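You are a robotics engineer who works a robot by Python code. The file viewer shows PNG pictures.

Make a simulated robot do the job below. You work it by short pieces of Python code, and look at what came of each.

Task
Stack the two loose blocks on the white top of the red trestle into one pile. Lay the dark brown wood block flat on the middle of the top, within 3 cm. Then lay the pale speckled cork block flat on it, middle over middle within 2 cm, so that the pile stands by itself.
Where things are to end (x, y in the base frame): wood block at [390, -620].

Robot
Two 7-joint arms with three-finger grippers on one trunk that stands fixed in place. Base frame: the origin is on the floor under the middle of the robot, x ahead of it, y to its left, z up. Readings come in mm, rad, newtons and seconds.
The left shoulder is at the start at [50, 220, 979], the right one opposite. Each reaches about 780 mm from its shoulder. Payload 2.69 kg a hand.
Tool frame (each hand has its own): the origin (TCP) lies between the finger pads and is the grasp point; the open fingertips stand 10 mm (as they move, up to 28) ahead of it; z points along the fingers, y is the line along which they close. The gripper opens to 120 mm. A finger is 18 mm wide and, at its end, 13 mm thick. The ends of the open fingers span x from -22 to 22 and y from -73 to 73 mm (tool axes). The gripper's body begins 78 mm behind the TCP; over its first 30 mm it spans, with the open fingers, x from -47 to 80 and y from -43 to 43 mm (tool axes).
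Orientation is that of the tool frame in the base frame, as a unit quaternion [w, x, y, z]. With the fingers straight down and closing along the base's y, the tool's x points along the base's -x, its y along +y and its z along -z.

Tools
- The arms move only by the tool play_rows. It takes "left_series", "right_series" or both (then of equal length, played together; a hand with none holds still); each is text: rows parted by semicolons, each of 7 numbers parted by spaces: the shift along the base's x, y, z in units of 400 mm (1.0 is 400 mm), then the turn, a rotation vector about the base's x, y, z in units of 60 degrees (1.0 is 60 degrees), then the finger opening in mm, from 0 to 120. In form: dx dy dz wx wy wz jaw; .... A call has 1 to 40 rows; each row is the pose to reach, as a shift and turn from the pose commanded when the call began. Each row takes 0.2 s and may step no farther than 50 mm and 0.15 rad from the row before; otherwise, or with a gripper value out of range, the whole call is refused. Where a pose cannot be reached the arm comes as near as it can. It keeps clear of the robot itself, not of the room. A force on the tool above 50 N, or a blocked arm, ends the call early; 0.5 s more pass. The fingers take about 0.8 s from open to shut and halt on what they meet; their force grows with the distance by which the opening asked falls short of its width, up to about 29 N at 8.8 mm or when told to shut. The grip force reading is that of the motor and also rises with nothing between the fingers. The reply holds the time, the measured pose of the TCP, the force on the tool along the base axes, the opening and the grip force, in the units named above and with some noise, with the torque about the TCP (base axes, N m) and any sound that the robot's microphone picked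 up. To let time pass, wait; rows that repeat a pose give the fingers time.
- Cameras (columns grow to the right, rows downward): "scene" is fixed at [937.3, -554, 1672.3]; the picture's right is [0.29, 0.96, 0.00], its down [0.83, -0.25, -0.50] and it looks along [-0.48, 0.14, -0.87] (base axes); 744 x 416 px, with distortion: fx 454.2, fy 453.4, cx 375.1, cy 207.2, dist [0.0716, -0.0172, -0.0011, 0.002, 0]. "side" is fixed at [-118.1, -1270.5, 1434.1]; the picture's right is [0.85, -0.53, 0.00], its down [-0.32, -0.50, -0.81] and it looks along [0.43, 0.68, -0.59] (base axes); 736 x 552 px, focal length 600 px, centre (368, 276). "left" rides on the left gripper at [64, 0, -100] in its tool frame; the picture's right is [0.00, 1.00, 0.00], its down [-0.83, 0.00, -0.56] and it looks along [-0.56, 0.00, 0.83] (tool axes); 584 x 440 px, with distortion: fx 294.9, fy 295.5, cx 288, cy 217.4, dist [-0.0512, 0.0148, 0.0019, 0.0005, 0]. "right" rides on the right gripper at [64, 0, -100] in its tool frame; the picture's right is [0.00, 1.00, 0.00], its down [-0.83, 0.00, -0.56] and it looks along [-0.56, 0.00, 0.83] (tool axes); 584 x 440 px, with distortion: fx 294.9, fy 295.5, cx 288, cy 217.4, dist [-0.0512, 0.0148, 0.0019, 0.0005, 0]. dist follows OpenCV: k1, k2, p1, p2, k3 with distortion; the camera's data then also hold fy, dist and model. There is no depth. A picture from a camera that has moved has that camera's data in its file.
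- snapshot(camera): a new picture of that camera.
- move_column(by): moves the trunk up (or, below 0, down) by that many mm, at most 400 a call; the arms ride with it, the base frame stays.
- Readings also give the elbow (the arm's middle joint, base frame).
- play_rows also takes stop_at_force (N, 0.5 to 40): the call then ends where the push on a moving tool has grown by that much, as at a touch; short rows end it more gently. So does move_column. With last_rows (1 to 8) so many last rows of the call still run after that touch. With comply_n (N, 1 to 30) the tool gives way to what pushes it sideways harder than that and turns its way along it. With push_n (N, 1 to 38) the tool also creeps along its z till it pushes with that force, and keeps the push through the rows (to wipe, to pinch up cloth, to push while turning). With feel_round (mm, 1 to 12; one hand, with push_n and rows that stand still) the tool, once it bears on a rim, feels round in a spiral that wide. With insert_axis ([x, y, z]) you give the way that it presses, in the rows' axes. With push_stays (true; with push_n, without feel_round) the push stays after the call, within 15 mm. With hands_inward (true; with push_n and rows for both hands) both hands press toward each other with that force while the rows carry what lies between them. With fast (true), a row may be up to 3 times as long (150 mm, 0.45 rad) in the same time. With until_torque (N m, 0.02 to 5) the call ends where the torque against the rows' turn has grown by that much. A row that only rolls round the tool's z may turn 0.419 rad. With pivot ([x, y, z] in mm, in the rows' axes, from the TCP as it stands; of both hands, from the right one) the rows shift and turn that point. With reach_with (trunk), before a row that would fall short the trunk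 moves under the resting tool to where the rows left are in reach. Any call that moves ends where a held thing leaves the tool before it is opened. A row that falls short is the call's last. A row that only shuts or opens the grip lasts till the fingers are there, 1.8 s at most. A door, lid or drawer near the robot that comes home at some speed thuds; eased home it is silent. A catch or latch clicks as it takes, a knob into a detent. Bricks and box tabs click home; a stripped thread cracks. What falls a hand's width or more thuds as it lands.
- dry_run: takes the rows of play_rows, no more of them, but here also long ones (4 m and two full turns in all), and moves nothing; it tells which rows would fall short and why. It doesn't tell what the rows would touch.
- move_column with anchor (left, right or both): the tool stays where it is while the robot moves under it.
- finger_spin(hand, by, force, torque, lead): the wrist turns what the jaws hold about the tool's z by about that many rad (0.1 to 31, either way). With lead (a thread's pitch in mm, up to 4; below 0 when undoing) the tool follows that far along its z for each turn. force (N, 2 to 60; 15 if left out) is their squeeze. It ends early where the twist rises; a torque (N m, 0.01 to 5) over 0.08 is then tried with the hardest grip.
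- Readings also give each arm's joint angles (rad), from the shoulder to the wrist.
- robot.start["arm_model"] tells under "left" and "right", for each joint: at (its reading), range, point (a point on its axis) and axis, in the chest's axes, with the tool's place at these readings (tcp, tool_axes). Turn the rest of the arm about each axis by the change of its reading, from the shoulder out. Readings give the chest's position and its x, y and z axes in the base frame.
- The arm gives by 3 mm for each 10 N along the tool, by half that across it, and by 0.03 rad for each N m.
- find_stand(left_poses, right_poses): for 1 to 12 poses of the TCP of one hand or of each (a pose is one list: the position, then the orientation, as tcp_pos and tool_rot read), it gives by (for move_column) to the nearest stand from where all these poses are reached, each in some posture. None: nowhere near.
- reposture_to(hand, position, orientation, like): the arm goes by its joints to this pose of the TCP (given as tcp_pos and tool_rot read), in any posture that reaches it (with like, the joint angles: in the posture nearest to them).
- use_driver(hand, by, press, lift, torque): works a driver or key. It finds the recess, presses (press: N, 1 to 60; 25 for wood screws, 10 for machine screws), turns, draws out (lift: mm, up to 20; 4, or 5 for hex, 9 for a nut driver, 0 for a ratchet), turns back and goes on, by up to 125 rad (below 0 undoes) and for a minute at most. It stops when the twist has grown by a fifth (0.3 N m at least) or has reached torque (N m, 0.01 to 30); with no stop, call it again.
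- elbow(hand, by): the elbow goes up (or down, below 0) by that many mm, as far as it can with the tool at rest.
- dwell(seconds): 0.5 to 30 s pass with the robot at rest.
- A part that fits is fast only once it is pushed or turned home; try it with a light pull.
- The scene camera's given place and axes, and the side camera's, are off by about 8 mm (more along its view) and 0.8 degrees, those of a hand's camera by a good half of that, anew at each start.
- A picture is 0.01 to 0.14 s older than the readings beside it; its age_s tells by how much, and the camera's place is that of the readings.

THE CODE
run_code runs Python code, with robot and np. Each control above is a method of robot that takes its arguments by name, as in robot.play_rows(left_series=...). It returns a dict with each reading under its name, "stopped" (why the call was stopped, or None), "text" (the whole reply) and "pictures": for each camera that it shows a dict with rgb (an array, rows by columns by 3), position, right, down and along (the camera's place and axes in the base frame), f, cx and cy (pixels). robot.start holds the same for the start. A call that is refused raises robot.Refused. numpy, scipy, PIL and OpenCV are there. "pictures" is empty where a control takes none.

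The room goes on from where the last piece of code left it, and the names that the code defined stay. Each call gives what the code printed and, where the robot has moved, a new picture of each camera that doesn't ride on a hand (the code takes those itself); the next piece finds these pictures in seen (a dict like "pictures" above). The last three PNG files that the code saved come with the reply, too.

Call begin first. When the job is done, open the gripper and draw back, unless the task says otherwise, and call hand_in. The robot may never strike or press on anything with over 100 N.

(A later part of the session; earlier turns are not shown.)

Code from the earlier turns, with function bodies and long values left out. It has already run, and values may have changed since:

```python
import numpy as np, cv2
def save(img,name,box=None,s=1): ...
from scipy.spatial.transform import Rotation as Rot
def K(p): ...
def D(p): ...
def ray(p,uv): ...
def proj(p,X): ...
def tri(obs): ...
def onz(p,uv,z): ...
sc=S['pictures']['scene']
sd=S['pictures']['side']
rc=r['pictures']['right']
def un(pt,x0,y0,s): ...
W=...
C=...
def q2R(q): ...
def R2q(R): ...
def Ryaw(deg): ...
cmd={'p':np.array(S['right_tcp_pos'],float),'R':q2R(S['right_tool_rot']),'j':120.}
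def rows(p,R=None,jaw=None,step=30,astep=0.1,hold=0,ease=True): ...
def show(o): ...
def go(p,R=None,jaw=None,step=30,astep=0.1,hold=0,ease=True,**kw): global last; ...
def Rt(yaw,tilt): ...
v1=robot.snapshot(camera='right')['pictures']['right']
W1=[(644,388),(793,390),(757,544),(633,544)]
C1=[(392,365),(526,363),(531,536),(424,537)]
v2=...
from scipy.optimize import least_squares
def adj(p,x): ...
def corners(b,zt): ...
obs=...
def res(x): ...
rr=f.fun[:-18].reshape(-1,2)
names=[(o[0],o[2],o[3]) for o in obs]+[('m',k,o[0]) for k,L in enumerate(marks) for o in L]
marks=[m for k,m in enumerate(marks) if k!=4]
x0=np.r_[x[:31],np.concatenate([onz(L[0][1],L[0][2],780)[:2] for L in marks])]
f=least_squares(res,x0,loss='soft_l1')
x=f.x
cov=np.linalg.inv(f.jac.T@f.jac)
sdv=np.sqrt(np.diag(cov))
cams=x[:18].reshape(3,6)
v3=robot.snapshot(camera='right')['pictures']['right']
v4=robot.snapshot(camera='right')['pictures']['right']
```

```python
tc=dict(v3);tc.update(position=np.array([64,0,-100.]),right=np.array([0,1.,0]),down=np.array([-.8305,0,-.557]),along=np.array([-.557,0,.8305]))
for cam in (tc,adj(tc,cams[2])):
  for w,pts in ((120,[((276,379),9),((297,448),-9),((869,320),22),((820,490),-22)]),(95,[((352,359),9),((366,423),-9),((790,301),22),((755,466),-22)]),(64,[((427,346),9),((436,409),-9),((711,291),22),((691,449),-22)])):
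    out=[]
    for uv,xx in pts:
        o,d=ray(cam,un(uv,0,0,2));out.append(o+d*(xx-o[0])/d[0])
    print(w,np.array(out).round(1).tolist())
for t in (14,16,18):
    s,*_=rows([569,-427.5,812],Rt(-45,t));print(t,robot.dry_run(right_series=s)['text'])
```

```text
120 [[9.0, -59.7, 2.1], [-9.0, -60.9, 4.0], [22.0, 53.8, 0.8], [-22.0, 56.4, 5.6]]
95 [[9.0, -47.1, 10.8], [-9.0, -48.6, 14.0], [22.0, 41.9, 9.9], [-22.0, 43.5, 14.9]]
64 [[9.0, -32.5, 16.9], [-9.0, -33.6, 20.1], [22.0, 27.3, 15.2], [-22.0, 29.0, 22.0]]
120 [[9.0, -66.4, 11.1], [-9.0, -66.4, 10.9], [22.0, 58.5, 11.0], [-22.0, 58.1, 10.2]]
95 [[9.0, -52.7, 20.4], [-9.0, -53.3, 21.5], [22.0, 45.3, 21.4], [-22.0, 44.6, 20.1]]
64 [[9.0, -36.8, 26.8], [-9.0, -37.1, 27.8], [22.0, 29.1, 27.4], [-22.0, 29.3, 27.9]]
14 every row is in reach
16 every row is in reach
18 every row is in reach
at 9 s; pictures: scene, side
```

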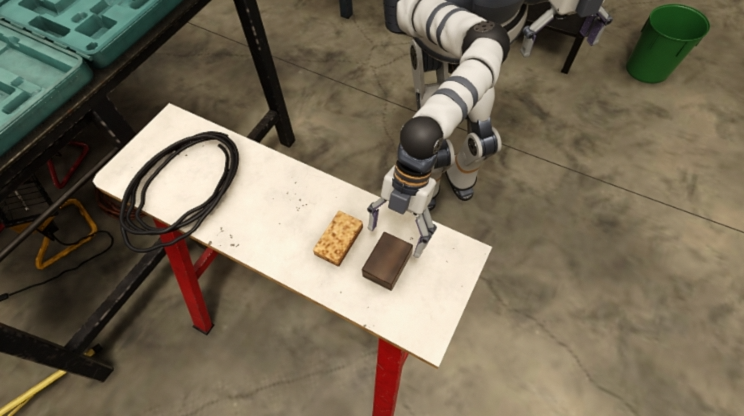

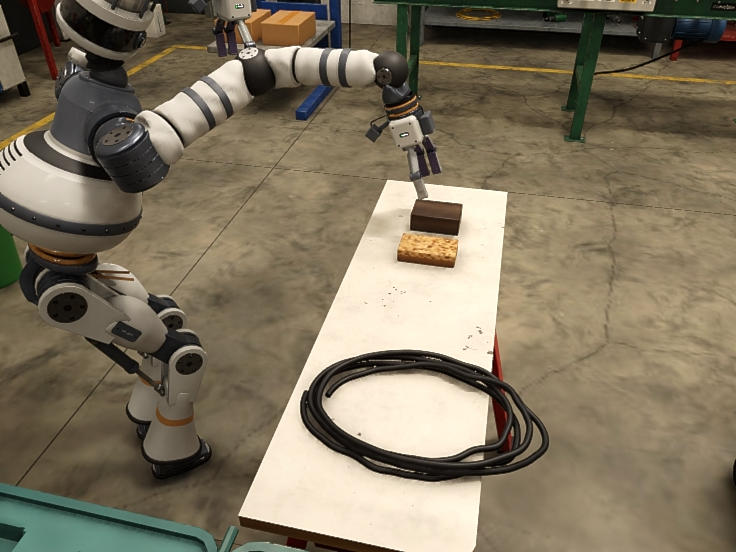

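```python
fp={120:[((276,379),9,-1),((297,448),-9,-1),((869,320),22,1),((820,490),-22,1)],95:[((352,359),9,-1),((366,423),-9,-1),((790,301),22,1),((755,466),-22,1)],64:[((427,346),9,-1),((436,409),-9,-1),((711,291),22,1),((691,449),-22,1)]}
def res2(x):
    out=list(res(x[:-3]));cam=adj(tc,x[12:18])
    for (w,pts),z in zip(fp.items(),x[-3:]):
        for uv,xx,sg in pts: out+=list((proj(cam,np.array([xx,sg*(w/2+.5),z]))[0]-un(uv,0,0,2))/2)
    out.append((x[-3]-10)/1)
    return np.array(out)
f2=least_squares(res2,np.r_[x,10,20,27],loss='soft_l1');y=f2.x
print(y[:18].reshape(3,6));print('zt',y[18]);print(y[19:31].reshape(2,6),y[-3:],y[31:-3].reshape(-1,2))
cams=y[:18].reshape(3,6);zt=y[18];B=y[19:31].reshape(2,6)
u=np.array([.7071,-.7071,0]);v=np.array([.7071,.7071,0])
g=np.r_[B[0,:2],0]-4*u;g[2]=zt+36
print(g)
go(g+[0,0,40],Rt(-45,16),hold=1)
go(g,step=8,hold=2,stop_at_force=6)
v5=robot.snapshot(camera='right')['pictures']['right']
save(v5['rgb'],'a.png',None,2)
save(robot.snapshot(camera='side')['pictures']['side']['rgb'],'b.png',(360,150,520,290),6)
```

```text
[[ 1.  -0.4 -9.3  0.3 -0.7  0.3]
 [ 2.   1.8  0.6  0.3 -0.2 -0.3]
 [ 1.7 -3.7 -2.  -0.1  0.2  0.4]]
zt 780.293632302
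[[ 576.5 -430.6  -44.9   97.5   67.9   37.5]
 [ 492.  -516.2  -45.1  108.6   62.2   23.7]] [ 9.6 19.7 26.5] [[ 604.2 -205. ]
 [ 802.  -401.4]
 [ -30.3 -842.7]
 [ 607.8 -542.5]
 [ 362.5 -575.8]]
[ 573.7 -427.8  816.3]
stopped None t 10.1 pos [572.3, -428.1, 854.3] rot [0.127, 0.377, 0.916, -0.054] F [-0.2, -0.6, -0.4] T [0.02, 0.01, -0.01] w 94.7 gf 0.0 
 joints [2.293, -0.164, -1.403, 1.04, 1.3, -1.326, -0.077] elbow [334.3, -200.5, 1051.8]
stopped None t 12.7 pos [571.0, -428.1, 816.3] rot [0.13, 0.378, 0.915, -0.054] F [0.3, 0.7, 0.4] T [-0.02, -0.01, 0.01] w 94.7 gf 0.0 
 joints [2.243, -0.182, -1.353, 1.093, 1.326, -1.237, -0.103] elbow [337.8, -195.4, 1037.5]
at 13 s; pictures: scene, side, a.png, b.png
```

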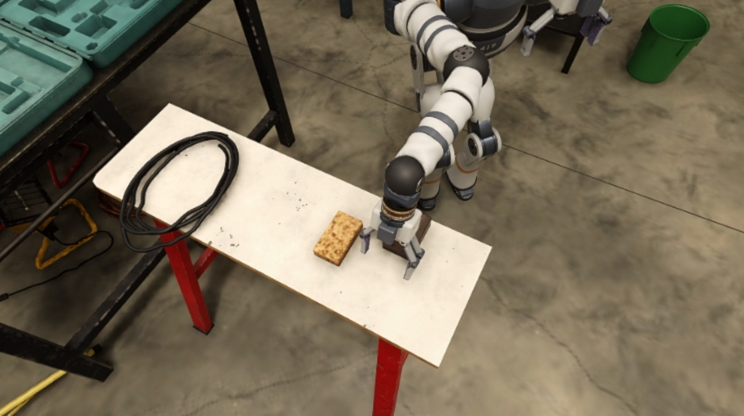

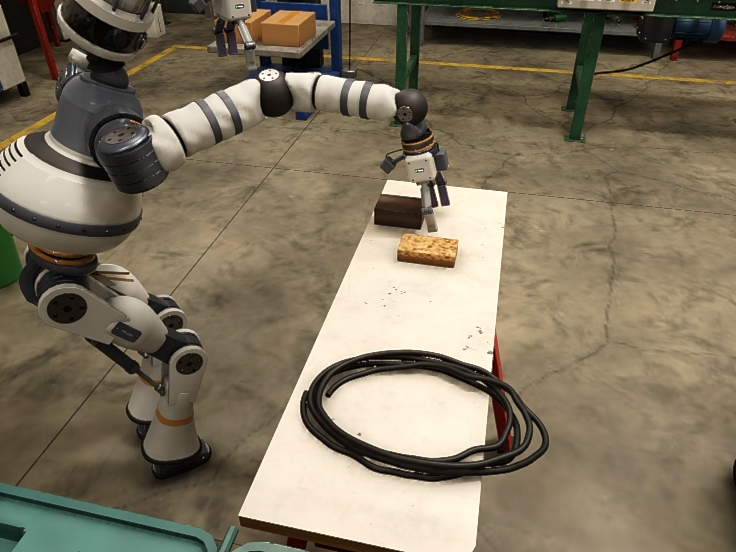

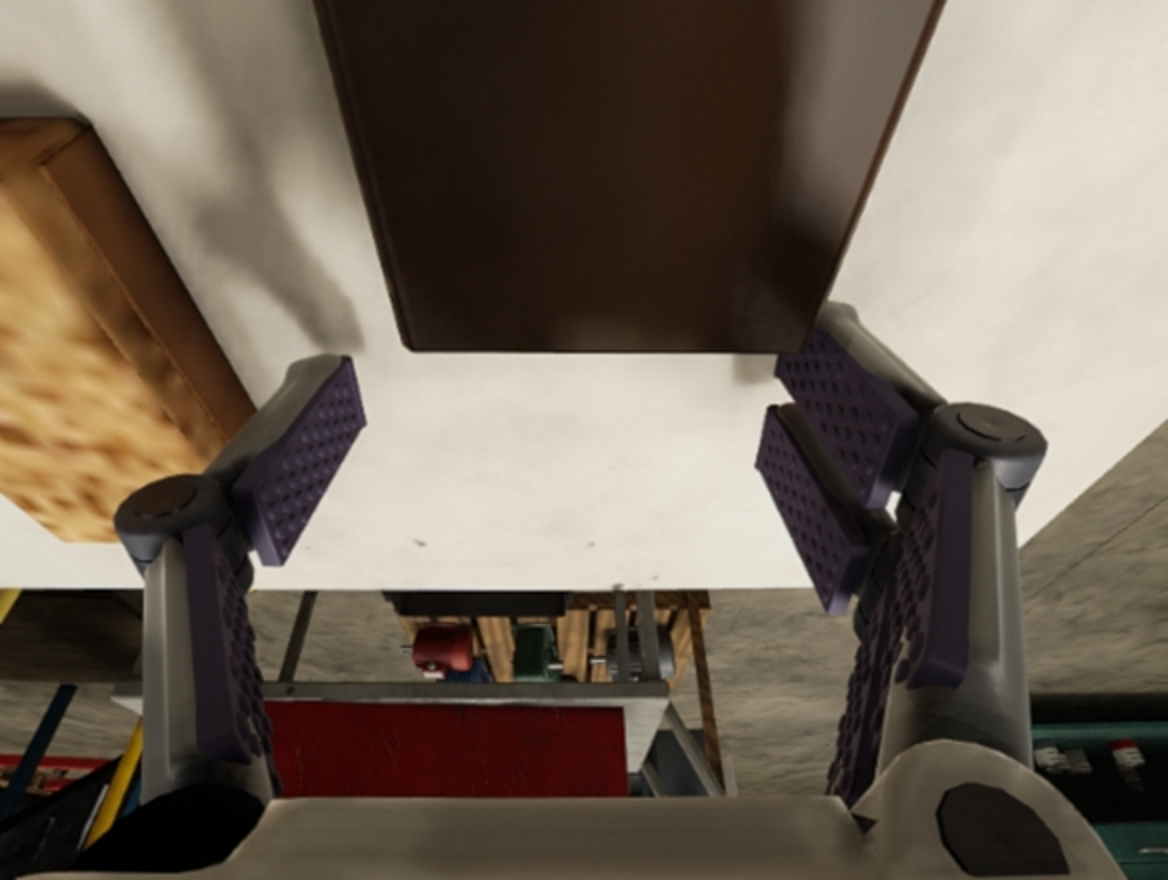

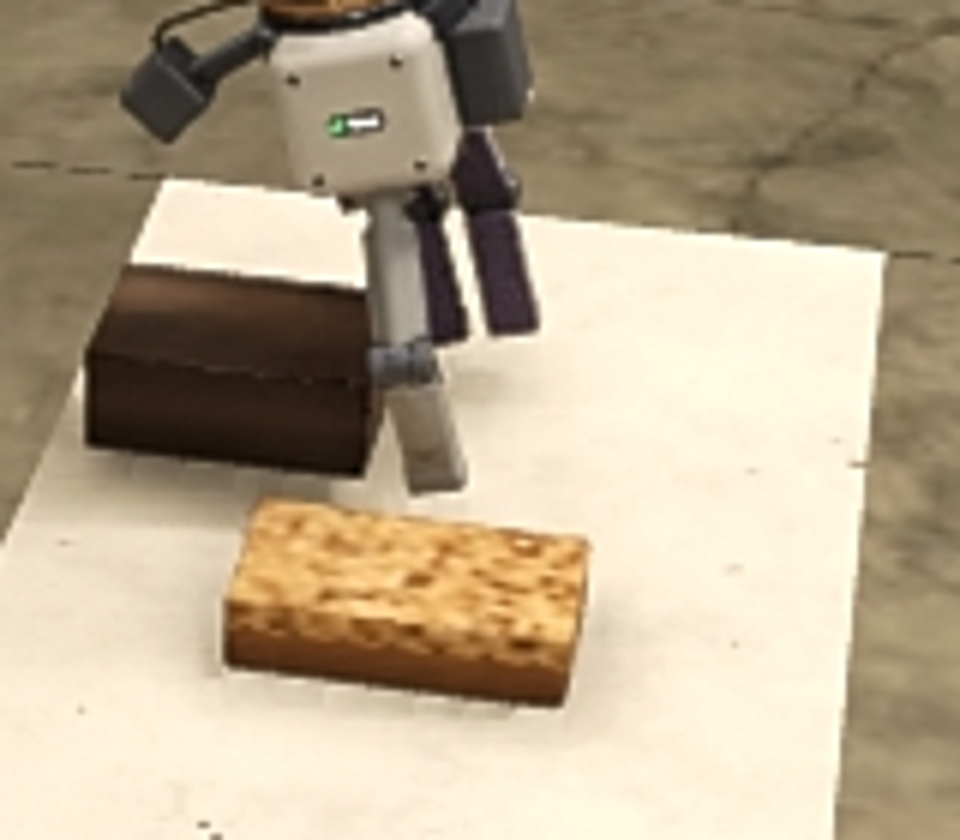

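```python
print(last['text'])
a5=adj(v5,cams[2]);asd=adj(sd,cams[1]);asc=adj(sc,cams[0])
print('C,D from hand',onz(a5,un((803,352),0,0,2),zt+37.5),onz(a5,un((408,351),0,0,2),zt+37.5))
print('A,D,B from side',onz(asd,un((86,444),360,150,6),zt),onz(asd,un((362,475),360,150,6),zt),onz(asd,un((128,266),360,150,6),zt+37.5))
go(cmd['p']+[0,0,60],step=15,hold=1)
go([505,-360,905],Rt(-45,10),hold=2)
v6=robot.snapshot(camera='right')['pictures']['right']
save(v6['rgb'],'a.png',None,2)
s6=robot.snapshot(camera='side')['pictures']['side']
save(s6['rgb'],'b.png',(340,150,500,290),6)
```

```text
time: 12.7
left_tcp_pos: [342.7, -13.4, 1057.1]
left_tool_rot: [0.001, 0.0, 1.0, 0.0]
left_contact_force: [-0.2, 0.5, 0.5]
left_mean force: [-0.09, -0.29, 0.2]
left_wrist_torque: [-0.03, 0.0, -0.03]
left_grip_width: 119.9
left_gripper_force: 0.0
left_joint angles: [2.967, 0.099, 1.356, 1.302, -0.644, -1.74, 1.178]
left_elbow: [226.6, 224.2, 1209.7]
right_tcp_pos: [571.0, -428.1, 816.3]
right_tool_rot: [0.13, 0.378, 0.915, -0.054]
right_contact_force: [0.3, 0.7, 0.4]
right_mean force: [0.25, 0.5, 0.06]
right_wrist_torque: [-0.02, -0.01, 0.01]
right_grip_width: 94.7
right_gripper_force: 0.0
right_joint angles: [2.243, -0.182, -1.353, 1.093, 1.326, -1.237, -0.103]
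right_elbow: [337.8, -195.4, 1037.5]
right joints allow a turn about the tool's z of: [2.967, -2.967]
trunk travel left (down, up): [-350.0, 88.0]
chest position: [32.4, -0.5, 985.5]
chest axes: [[0.8991, 0.0, -0.4377], [0.0, 1.0, 0.0], [0.4377, 0.0, 0.8991]]
C,D from hand [ 583.8 -380.5  817.8] [ 535.9 -428.3  817.8]
A,D,B from side [ 467.9 -360.3  780.3] [ 537.7 -428.1  780.3] [ 512.8 -317.   817.8]
stopped None t 14.4 pos [572.9, -428.0, 876.0] rot [0.13, 0.378, 0.915, -0.054] F [1.1, -0.6, 0.5] T [-0.03, 0.01, -0.02] w 94.7 gf 0.0 
 joints [2.34, -0.154, -1.405, 1.011, 1.265, -1.36, -0.059] elbow [328.8, -203.9, 1059.8]
stopped None t 16.8 pos [504.8, -359.7, 904.0] rot [0.084, 0.381, 0.92, -0.035] F [0.4, 0.1, 0.0] T [-0.04, -0.06, -0.02] w 94.7 gf 0.1 
 joints [2.782, -0.271, -0.843, 1.412, 0.745, -1.154, 0.03] elbow [270.0, -163.2, 1162.6]
at 17 s; pictures: scene, side, a.png, b.png
```

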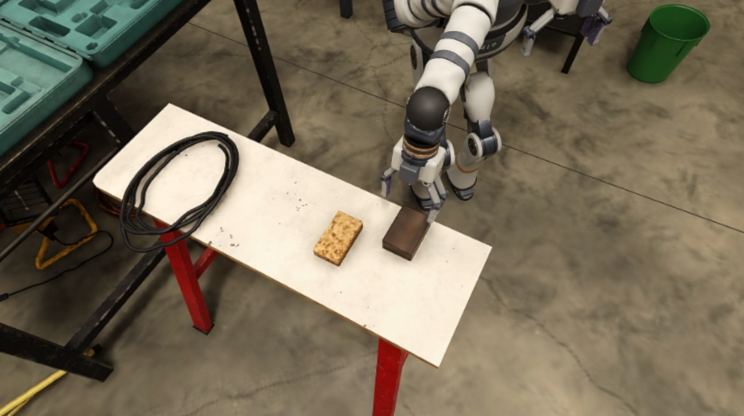

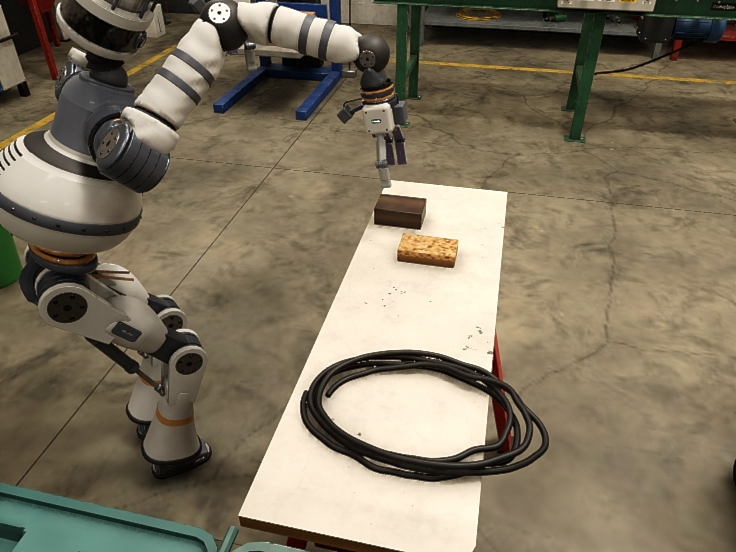

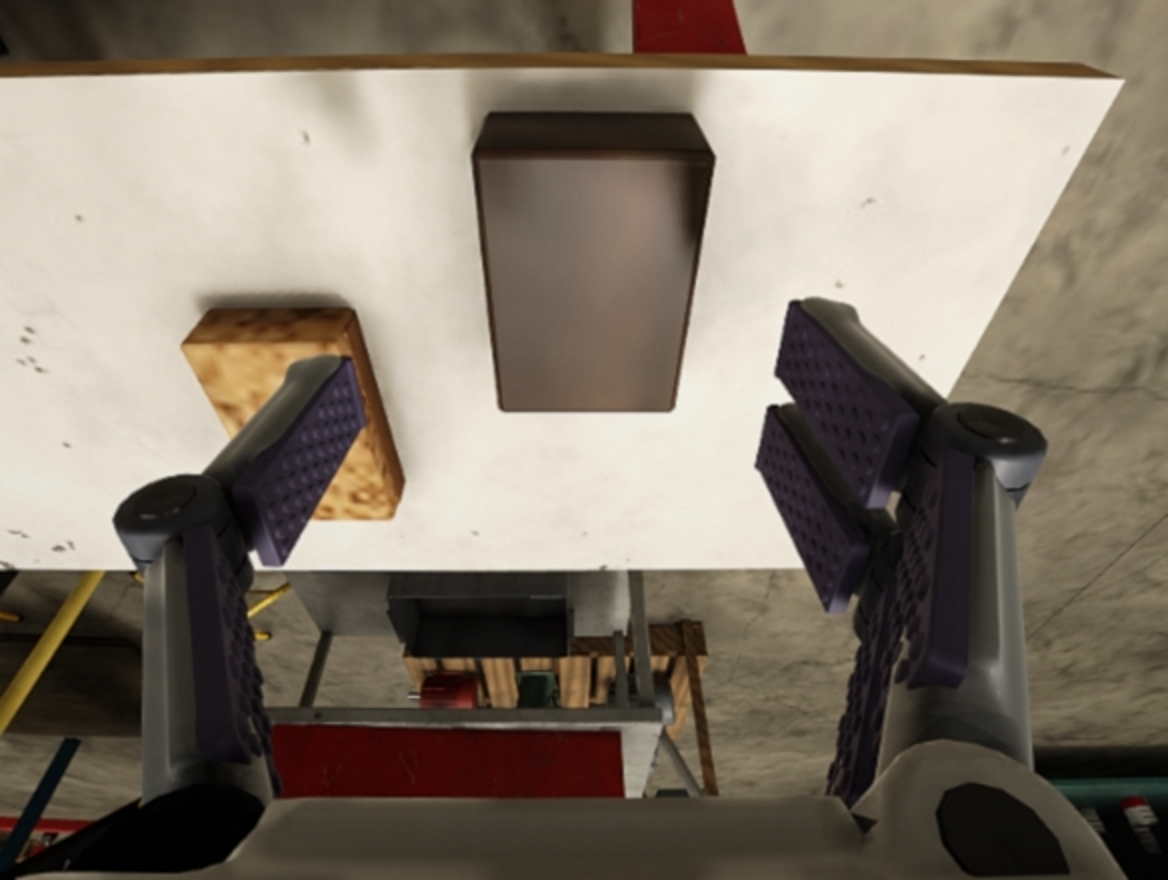

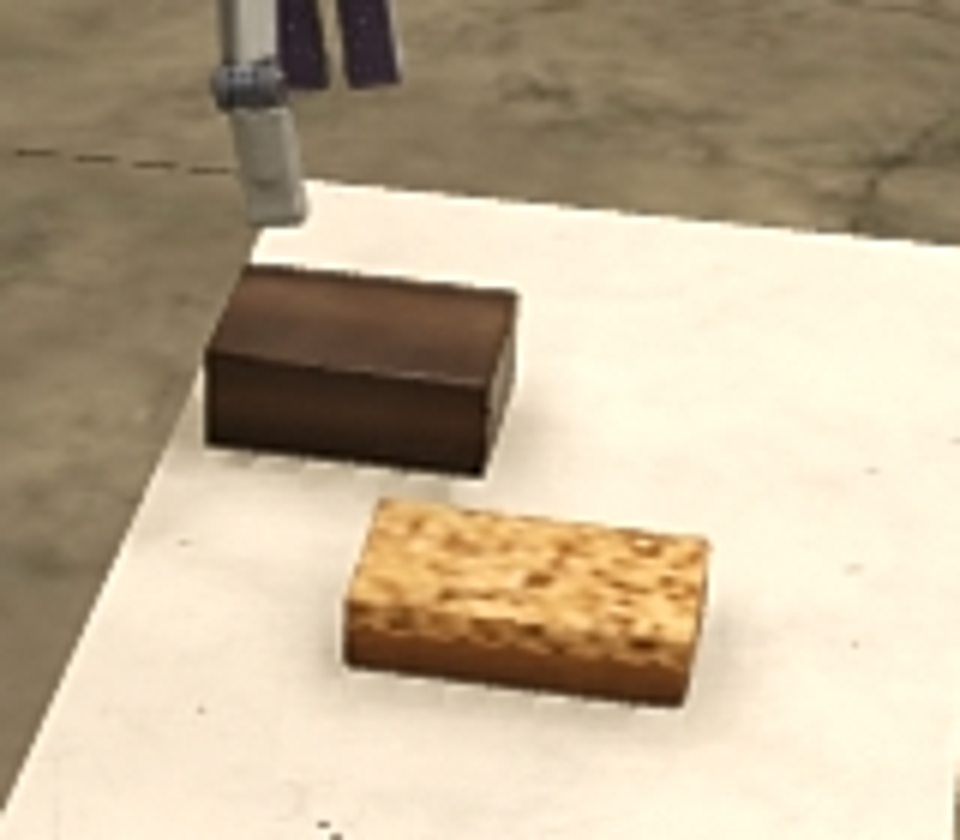

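```python
def fitblock(b0,z0,ob):
    def r_(q):
        cs=corners(np.r_[q,b0[3:]],z0)
        return np.concatenate([proj(p,cs[i])[0]-uv for p,i,uv in ob])
    f=least_squares(r_,b0[:3]);print('fit',f.x,'max px',np.abs(f.fun).max().round(1));return np.r_[f.x,b0[3:]]
a6=adj(v6,cams[2])
ob=[(a6,i,un(uv,0,0,2)) for i,uv in ((0,(473,153)),(1,(715,155)),(2,(674,411)),(3,(500,411)),(4,(489,112)),(5,(692,114)))]
wb=fitblock(B[0],zt,ob)
fitblock(B[0],zt,[(asd,i,un(uv,340,150,6)) for i,uv in ((0,(206,349)),(1,(247,265)),(2,(518,292)),(3,(487,383)),(4,(206,445)),(7,(483,477)))])
g=np.r_[wb[:2],0]-3*u;g[2]=zt+35
Rg=Rt(-45,12)
for p in (g,g+[0,0,70]):
    s,*_=rows(p,Rg);print(robot.dry_run(right_series=s)['text'])
print(robot.find_stand(right_poses=[[388,-618,815]+R2q(Rg),[388,-618,890]+R2q(Rg)])['text'])
go(g+[0,0,42],Rg,hold=1)
go(g,step=8,hold=2,stop_at_force=6)
v7=robot.snapshot(camera='right')['pictures']['right']
save(v7['rgb'],'a.png',None,2)
save(robot.snapshot(camera='side')['pictures']['side']['rgb'],'b.png',(340,150,500,290),6)
```

```text
fit [ 524.3 -369.3  -45.4] max px 1.0
fit [ 525.6 -371.6  -44.9] max px 0.8
every row is in reach
every row is in reach
by: 0.0
stopped None t 17.9 pos [520.7, -367.8, 856.6] rot [0.096, 0.382, 0.918, -0.041] F [0.8, -0.5, -0.5] T [-0.03, -0.02, 0.01] w 94.7 gf 0.1 
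 joints [2.693, -0.244, -0.805, 1.414, 0.782, -1.021, 0.026] elbow [286.6, -170.1, 1143.3]
stopped None t 20.6 pos [521.5, -366.8, 814.3] rot [0.097, 0.381, 0.918, -0.04] F [0.1, -0.6, 0.4] T [0.01, -0.02, 0.0] w 94.7 gf 0.0 
 joints [2.637, -0.232, -0.756, 1.454, 0.815, -0.915, 0.003] elbow [296.7, -173.1, 1131.5]
at 21 s; pictures: scene, side, a.png, b.png
```

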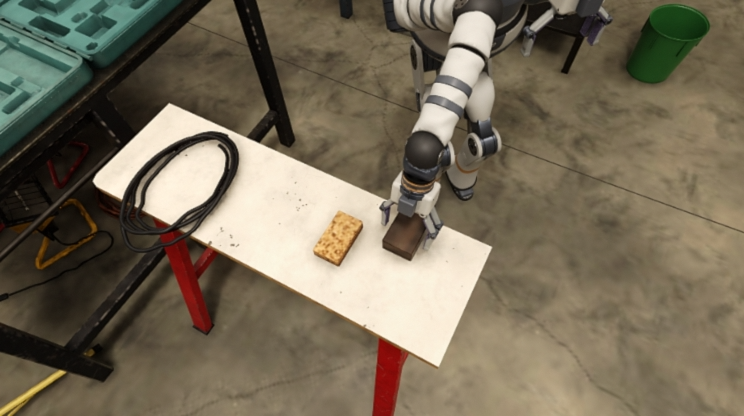

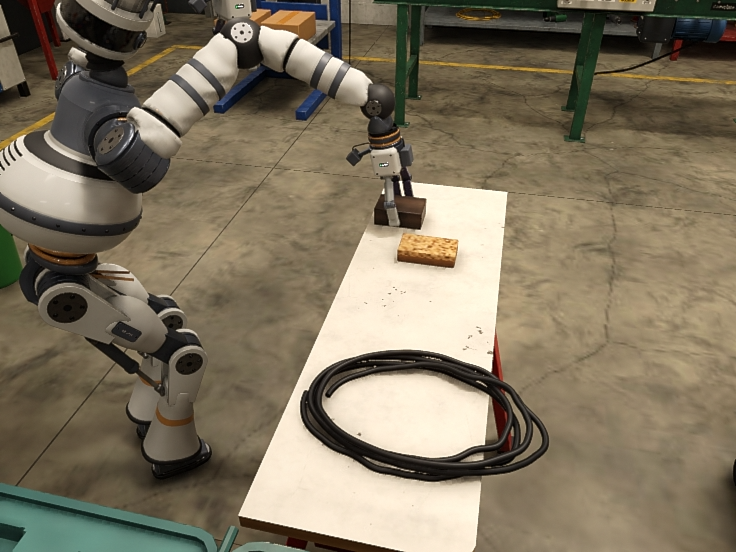

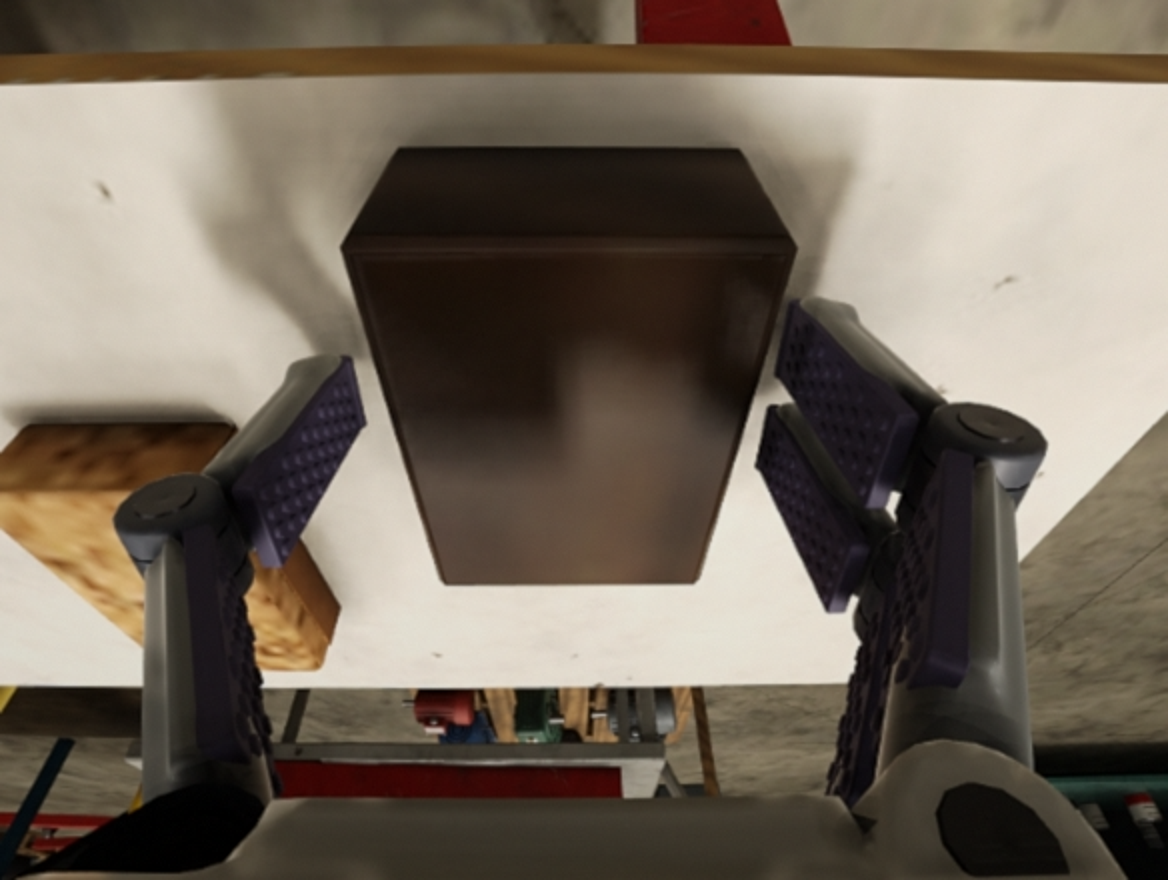

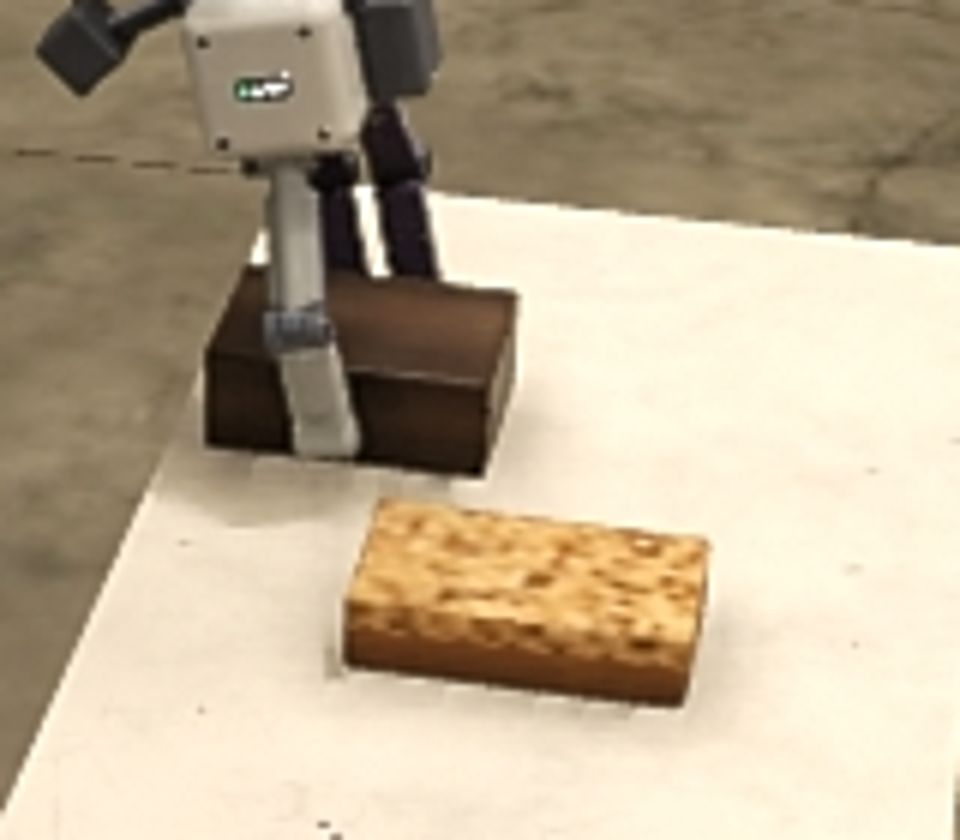

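```python
ob=[(adj(v7,cams[2]),i,un(uv,0,0,2)) for i,uv in ((0,(341,245)),(1,(797,246)),(2,(698,583)),(3,(443,584)),(4,(398,148)),(5,(739,148)))]
wb=fitblock(B[0],zt,ob)
go(cmd['p'],jaw=74,hold=2)
o=go(cmd['p'],jaw=55,hold=4)
pg=np.array(o['right_tcp_pos']);Rgm=q2R(o['right_tool_rot'])
if 60<o['right_grip_width']<72:
    go(cmd['p']+[0,0,30],step=10,hold=3)
    print(last['right_mean force'])
v8=robot.snapshot(camera='right')['pictures']['right']
save(v8['rgb'],'a.png',None,2)
save(robot.snapshot(camera='side')['pictures']['side']['rgb'],'b.png',(340,150,500,290),6)
```

```text
fit [ 526.  -369.4  -45.2] max px 2.1
stopped None t 21.8 pos [521.5, -366.8, 814.2] rot [0.097, 0.381, 0.918, -0.04] F [-0.4, -0.2, -0.3] T [0.01, 0.01, -0.01] w 73.5 gf 0.1 
 joints [2.637, -0.232, -0.757, 1.454, 0.815, -0.915, 0.003] elbow [296.7, -173.1, 1131.5]
stopped None t 23.4 pos [521.5, -366.8, 814.4] rot [0.097, 0.382, 0.918, -0.039] F [0.4, 0.5, -0.4] T [-0.03, -0.1, 0.04] w 70.0 gf 29.2 
 joints [2.637, -0.232, -0.756, 1.454, 0.817, -0.915, 0.003] elbow [296.7, -173.1, 1131.5]
stopped None t 25.0 pos [522.6, -365.6, 844.9] rot [0.097, 0.382, 0.918, -0.039] F [-0.5, -0.1, -1.3] T [0.0, 0.02, -0.01] w 70.0 gf 29.2 
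 joints [2.684, -0.237, -0.778, 1.429, 0.778, -0.984, 0.028] elbow [288.5, -170.9, 1142.6]
[0.07, -0.08, -1.69]
at 25 s; pictures: scene, side, a.png, b.png
```

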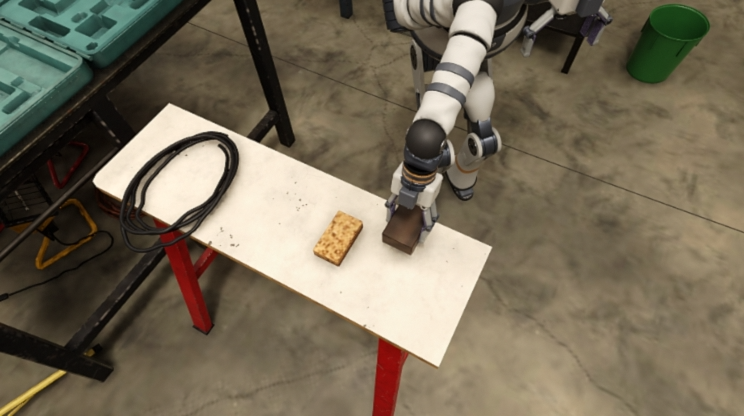

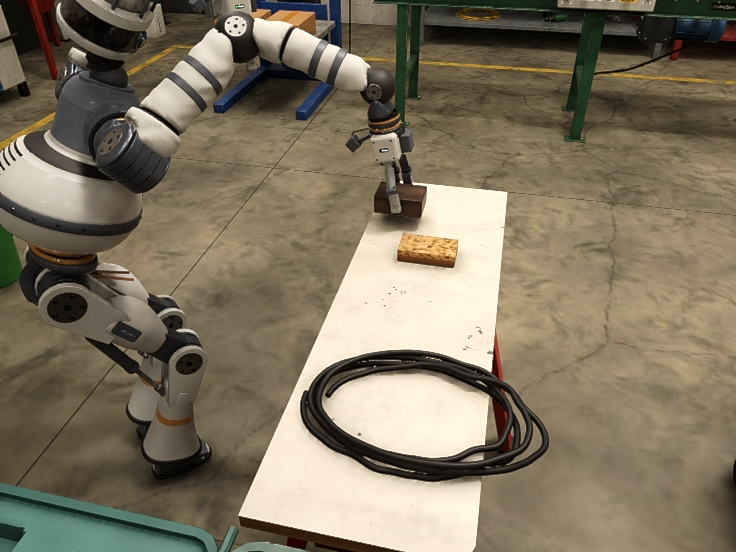

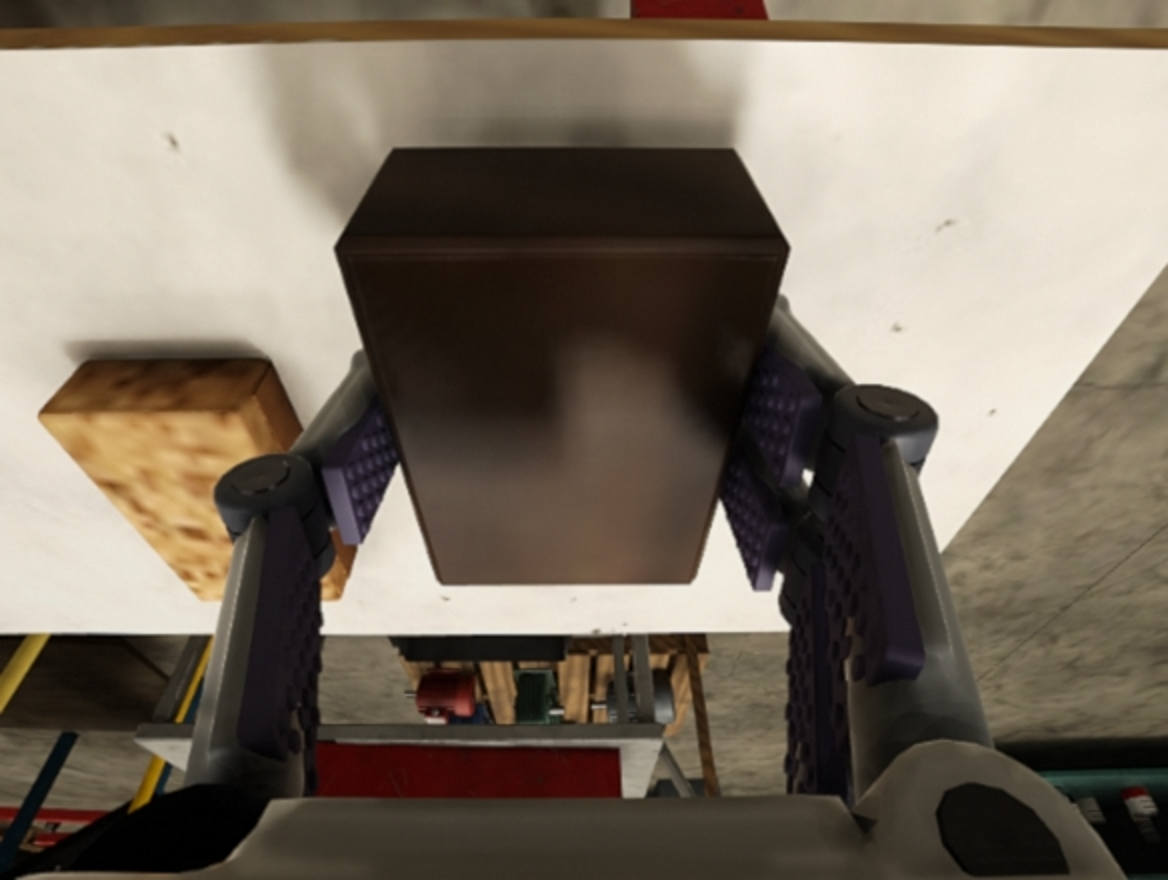

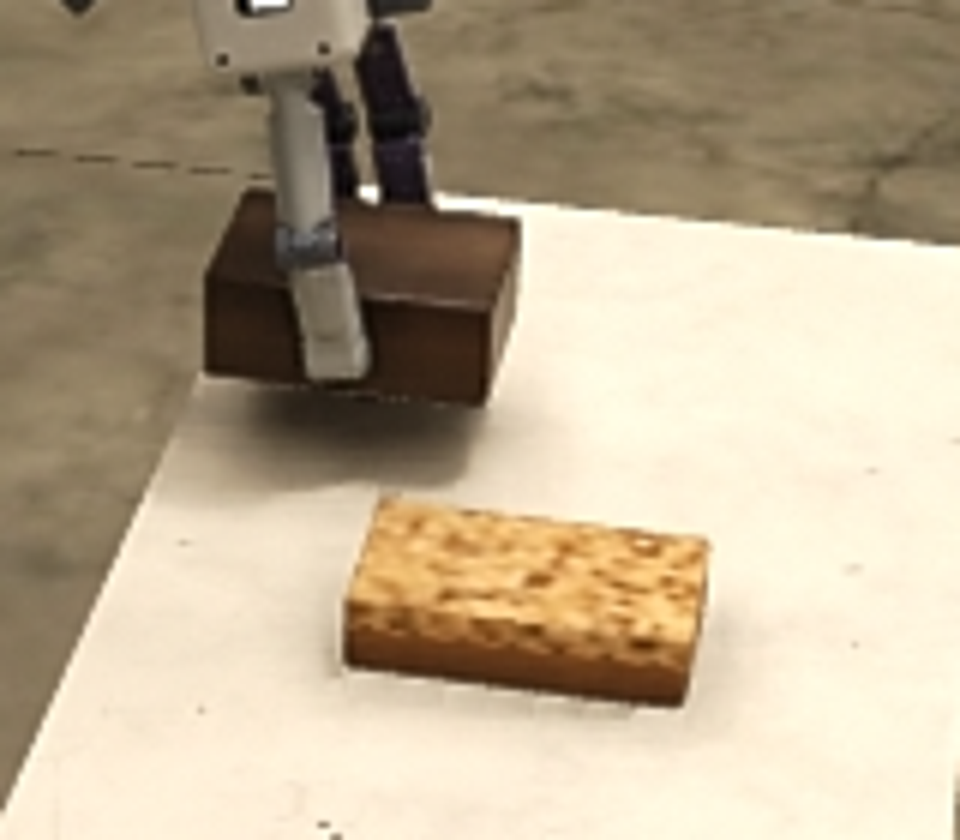

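```python
tg=np.array([386.3,-616.6,0])
go(cmd['p']+[0,0,40],step=15)
s,*_=rows(tg+[0,0,885]);d=robot.dry_run(right_series=s)['text'];print(d)
if 'every row' in d:
    go(tg+[0,0,885],step=28,hold=1)
    go(tg+[0,0,835],step=15,hold=2,stop_at_force=6)
v9=robot.snapshot(camera='right')['pictures']['right']
save(v9['rgb'],'a.png',None,2)
```

```text
stopped None t 26.3 pos [521.8, -367.7, 885.4] rot [0.097, 0.382, 0.918, -0.039] F [-0.2, -0.4, -0.9] T [0.04, 0.0, 0.01] w 70.0 gf 28.6 
 joints [2.742, -0.236, -0.808, 1.375, 0.73, -1.084, 0.059] elbow [280.6, -170.1, 1156.1]
every row is in reach
stopped None t 29.8 pos [385.2, -617.4, 885.3] rot [0.097, 0.382, 0.918, -0.041] F [-0.7, 0.0, -1.0] T [0.03, 0.0, 0.05] w 70.0 gf 28.8 
 joints [2.812, 0.342, -1.077, 1.243, 0.654, -1.075, -0.463] elbow [245.7, -341.9, 1158.0]
stopped None t 32.6 pos [385.9, -615.8, 834.6] rot [0.097, 0.381, 0.919, -0.042] F [0.2, 0.8, -1.3] T [-0.01, 0.0, 0.01] w 70.0 gf 28.7 
 joints [2.765, 0.372, -1.005, 1.326, 0.684, -0.934, -0.504] elbow [255.3, -350.0, 1145.6]
at 33 s; pictures: scene, side, a.png
```

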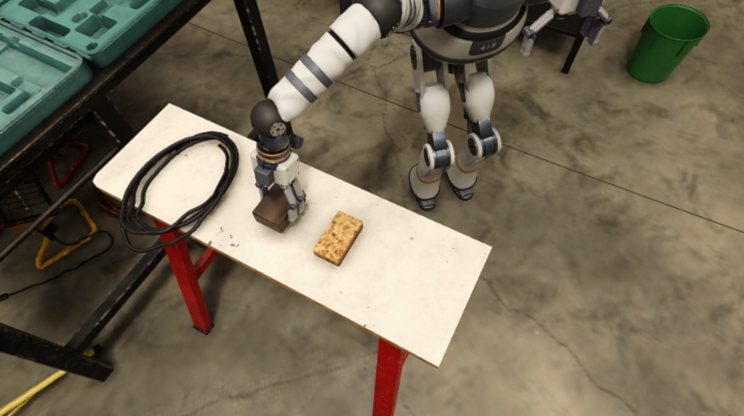

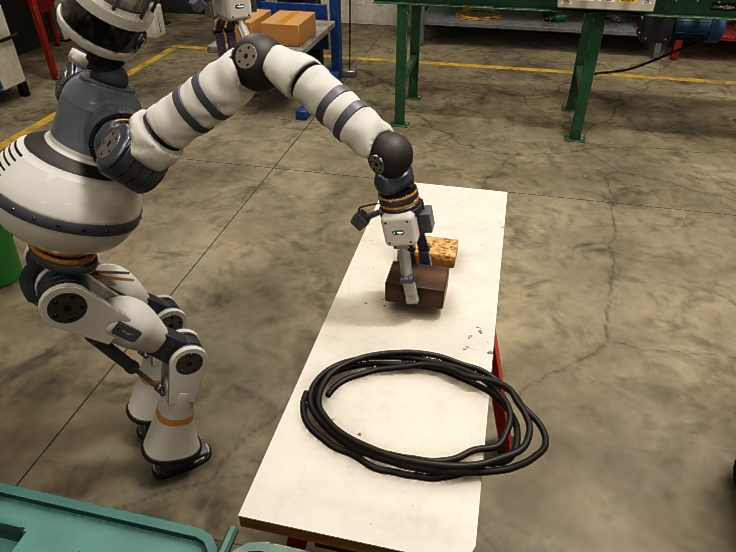

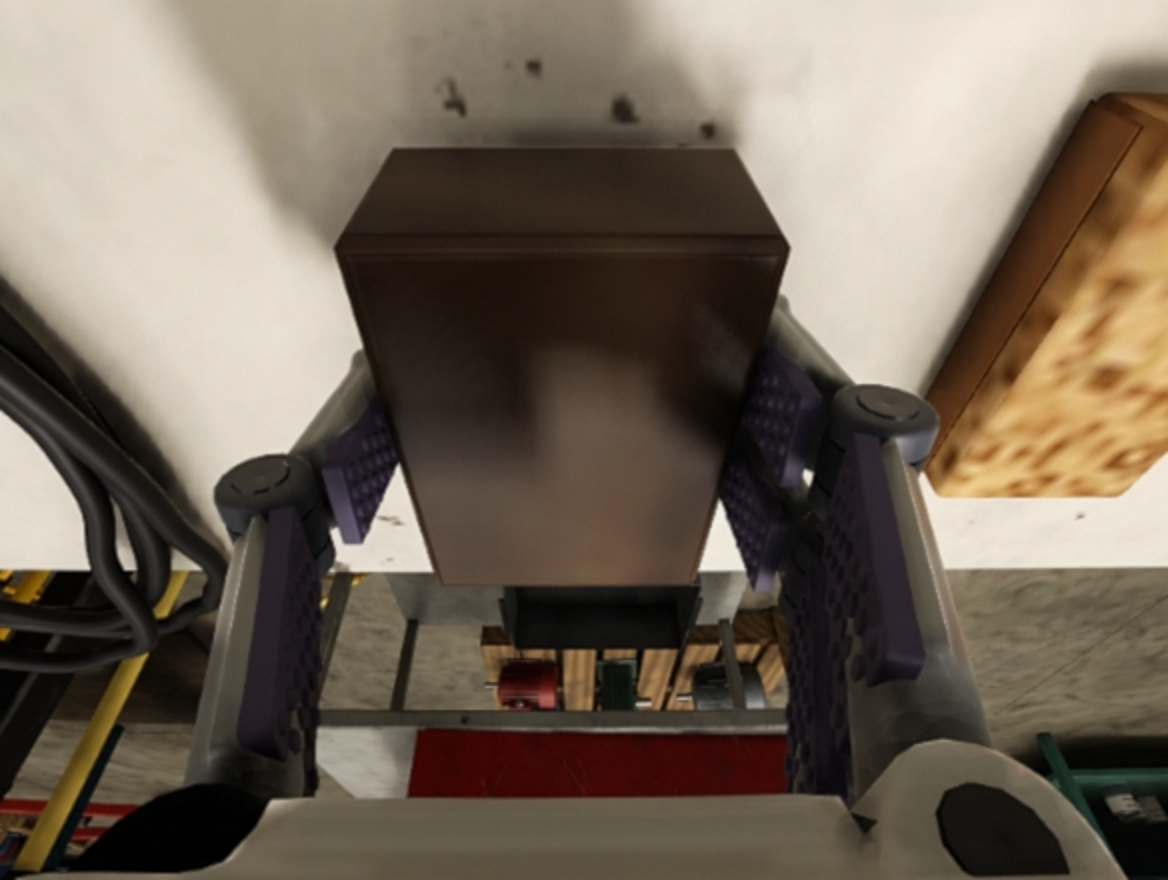

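```python
go(tg+[0,0,820],step=5,ease=False,stop_at_force=4)
o=go(tg+[0,0,810],step=1,ease=False,stop_at_force=3.5)
o=robot.dwell(seconds=0.6);show(o);print(o['right_mean force'])
```

```text
stopped None t 33.8 pos [385.4, -615.5, 820.4] rot [0.097, 0.382, 0.918, -0.042] F [0.5, -0.1, -1.8] T [0.05, 0.03, -0.02] w 70.0 gf 28.5 
 joints [2.738, 0.379, -0.995, 1.337, 0.712, -0.908, -0.524] elbow [258.7, -351.2, 1134.9]
time: 35.7
left_tcp_pos: [342.7, -13.5, 1057.1]
left_tool_rot: [0.001, 0.0, 1.0, 0.0]
left_contact_force: [0.1, 0.7, 1.0]
left_wrist_torque: [0.03, 0.03, 0.03]
left_grip_width: 119.9
left_gripper_force: 0.0
left_joint angles: [2.967, 0.099, 1.354, 1.302, -0.644, -1.738, 1.178]
left_elbow: [228.9, 221.4, 1211.1]
right_tcp_pos: [386.0, -616.0, 816.5]
right_tool_rot: [0.097, 0.382, 0.918, -0.042]
right_contact_force: [0.5, -0.3, -2.5]
right_wrist_torque: [0.03, 0.02, -0.02]
right_grip_width: 70.0
right_gripper_force: 28.9
right_joint angles: [2.733, 0.386, -0.988, 1.337, 0.714, -0.899, -0.525]
right_elbow: [261.1, -352.5, 1137.0]
right joints allow a turn about the tool's z of: [3.665, -2.793]
trunk travel left (down, up): [-348.0, 90.0]
chest position: [33.4, 0.2, 986.5]
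chest axes: [[0.8992, 0.0, -0.4375], [0.0, 1.0, 0.0001], [0.4375, -0.0001, 0.8992]]
stopped in row 7 (right hand): the force on the tool changed by as much as was asked; the commanded pose now lies on the row's line, as far along as the tool got
stopped None t 36.3 pos [386.3, -616.1, 816.4] rot [0.097, 0.381, 0.919, -0.042] F [-0.2, 0.0, -0.6] T [0.06, 0.0, 0.03] w 70.0 gf 28.9 
 joints [2.731, 0.386, -0.986, 1.335, 0.714, -0.899, -0.525] elbow [261.1, -352.5, 1137.0]
[0.41, 0.4, -1.58]
at 36 s; pictures: scene, side
```

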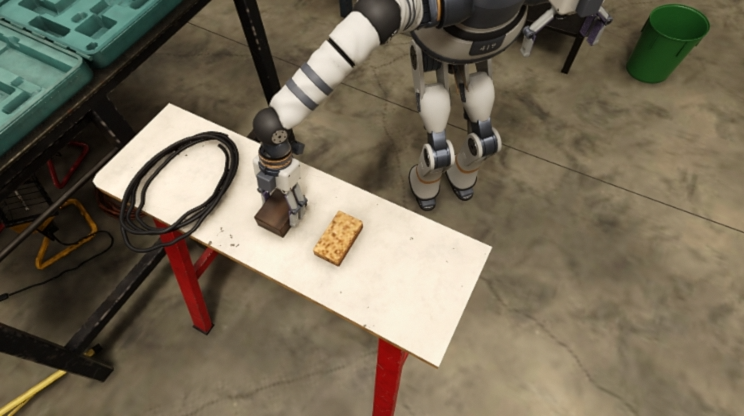

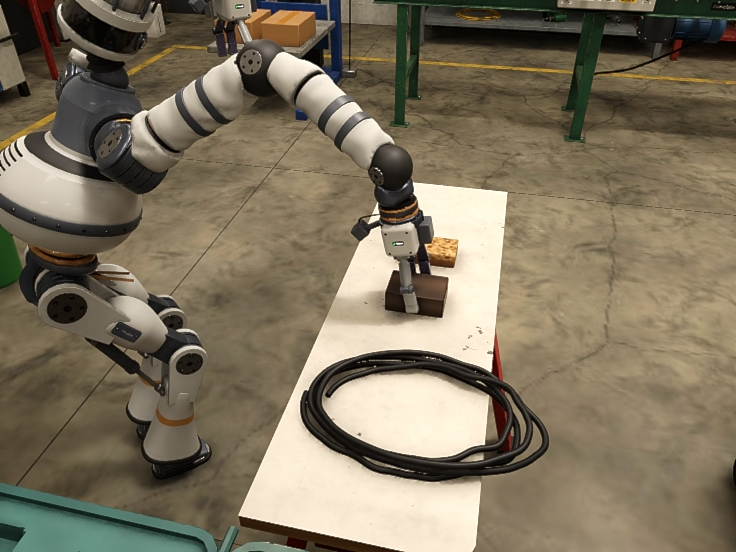

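```python
o=go(cmd['p']+[0,0,-2],step=1,ease=False,hold=4);print(o['right_mean force'])
```

```text
stopped None t 37.6 pos [386.2, -616.1, 816.3] rot [0.098, 0.382, 0.918, -0.04] F [0.0, -1.2, 2.5] T [0.14, 0.0, -0.02] w 70.0 gf 28.5 
 joints [2.733, 0.389, -0.986, 1.333, 0.714, -0.901, -0.525] elbow [256.9, -354.0, 1133.3]
[-0.22, -1.2, 2.57]
at 38 s; pictures: scene, side
```

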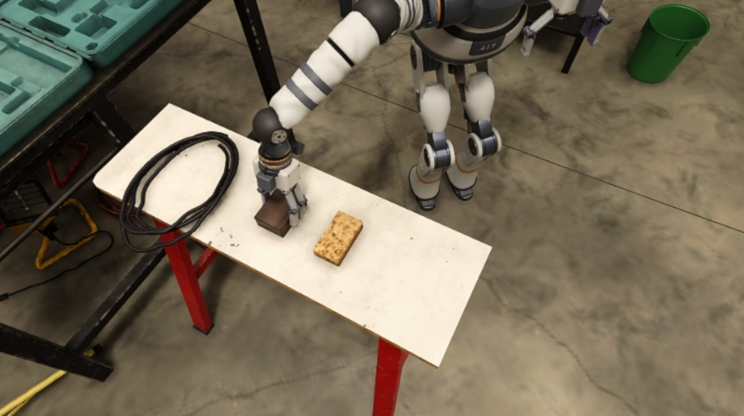

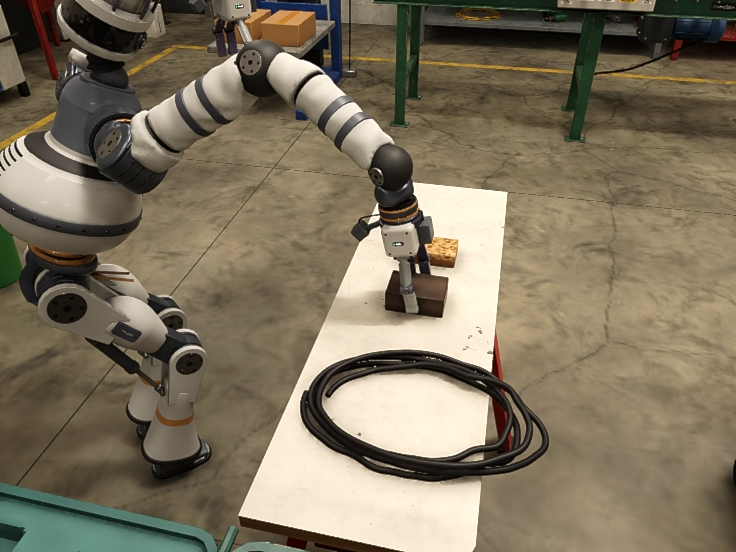

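```python
go(cmd['p'],jaw=76,hold=2)
go(cmd['p'],jaw=95,hold=2)
v10=robot.snapshot(camera='right')['pictures']['right']
save(v10['rgb'],'a.png',None,2)
go(cmd['p']+[0,0,70],step=18,hold=1)
go([420,-545,905],Rt(-45,10),hold=2)
v11=robot.snapshot(camera='right')['pictures']['right']
save(v11['rgb'],'b.png',None,2)
```

```text
stopped None t 39.6 pos [386.2, -616.0, 816.3] rot [0.097, 0.382, 0.918, -0.041] F [0.3, 0.6, -0.7] T [0.0, 0.02, -0.01] w 75.5 gf 0.0 
 joints [2.733, 0.387, -0.986, 1.335, 0.714, -0.901, -0.524] elbow [260.1, -352.8, 1136.0]
stopped None t 40.9 pos [386.2, -616.0, 816.3] rot [0.097, 0.382, 0.918, -0.041] F [0.4, 0.9, 0.2] T [0.02, 0.0, -0.02] w 94.6 gf 0.1 
 joints [2.733, 0.387, -0.986, 1.333, 0.714, -0.901, -0.524] elbow [260.1, -352.8, 1136.0]
stopped None t 42.5 pos [386.2, -617.8, 882.7] rot [0.098, 0.382, 0.918, -0.04] F [-1.8, -1.2, -0.6] T [0.0, 0.03, 0.01] w 94.6 gf 0.1 
 joints [2.803, 0.34, -1.089, 1.244, 0.677, -1.08, -0.476] elbow [250.3, -340.5, 1157.4]
stopped None t 44.0 pos [420.6, -545.0, 904.0] rot [0.082, 0.379, 0.921, -0.034] F [-0.6, 0.2, 0.5] T [0.03, 0.03, -0.01] w 94.6 gf 0.2 
 joints [2.81, 0.14, -1.056, 1.333, 0.691, -1.143, -0.36] elbow [262.8, -286.9, 1167.3]
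at 44 s; pictures: scene, side, a.png, b.png
```

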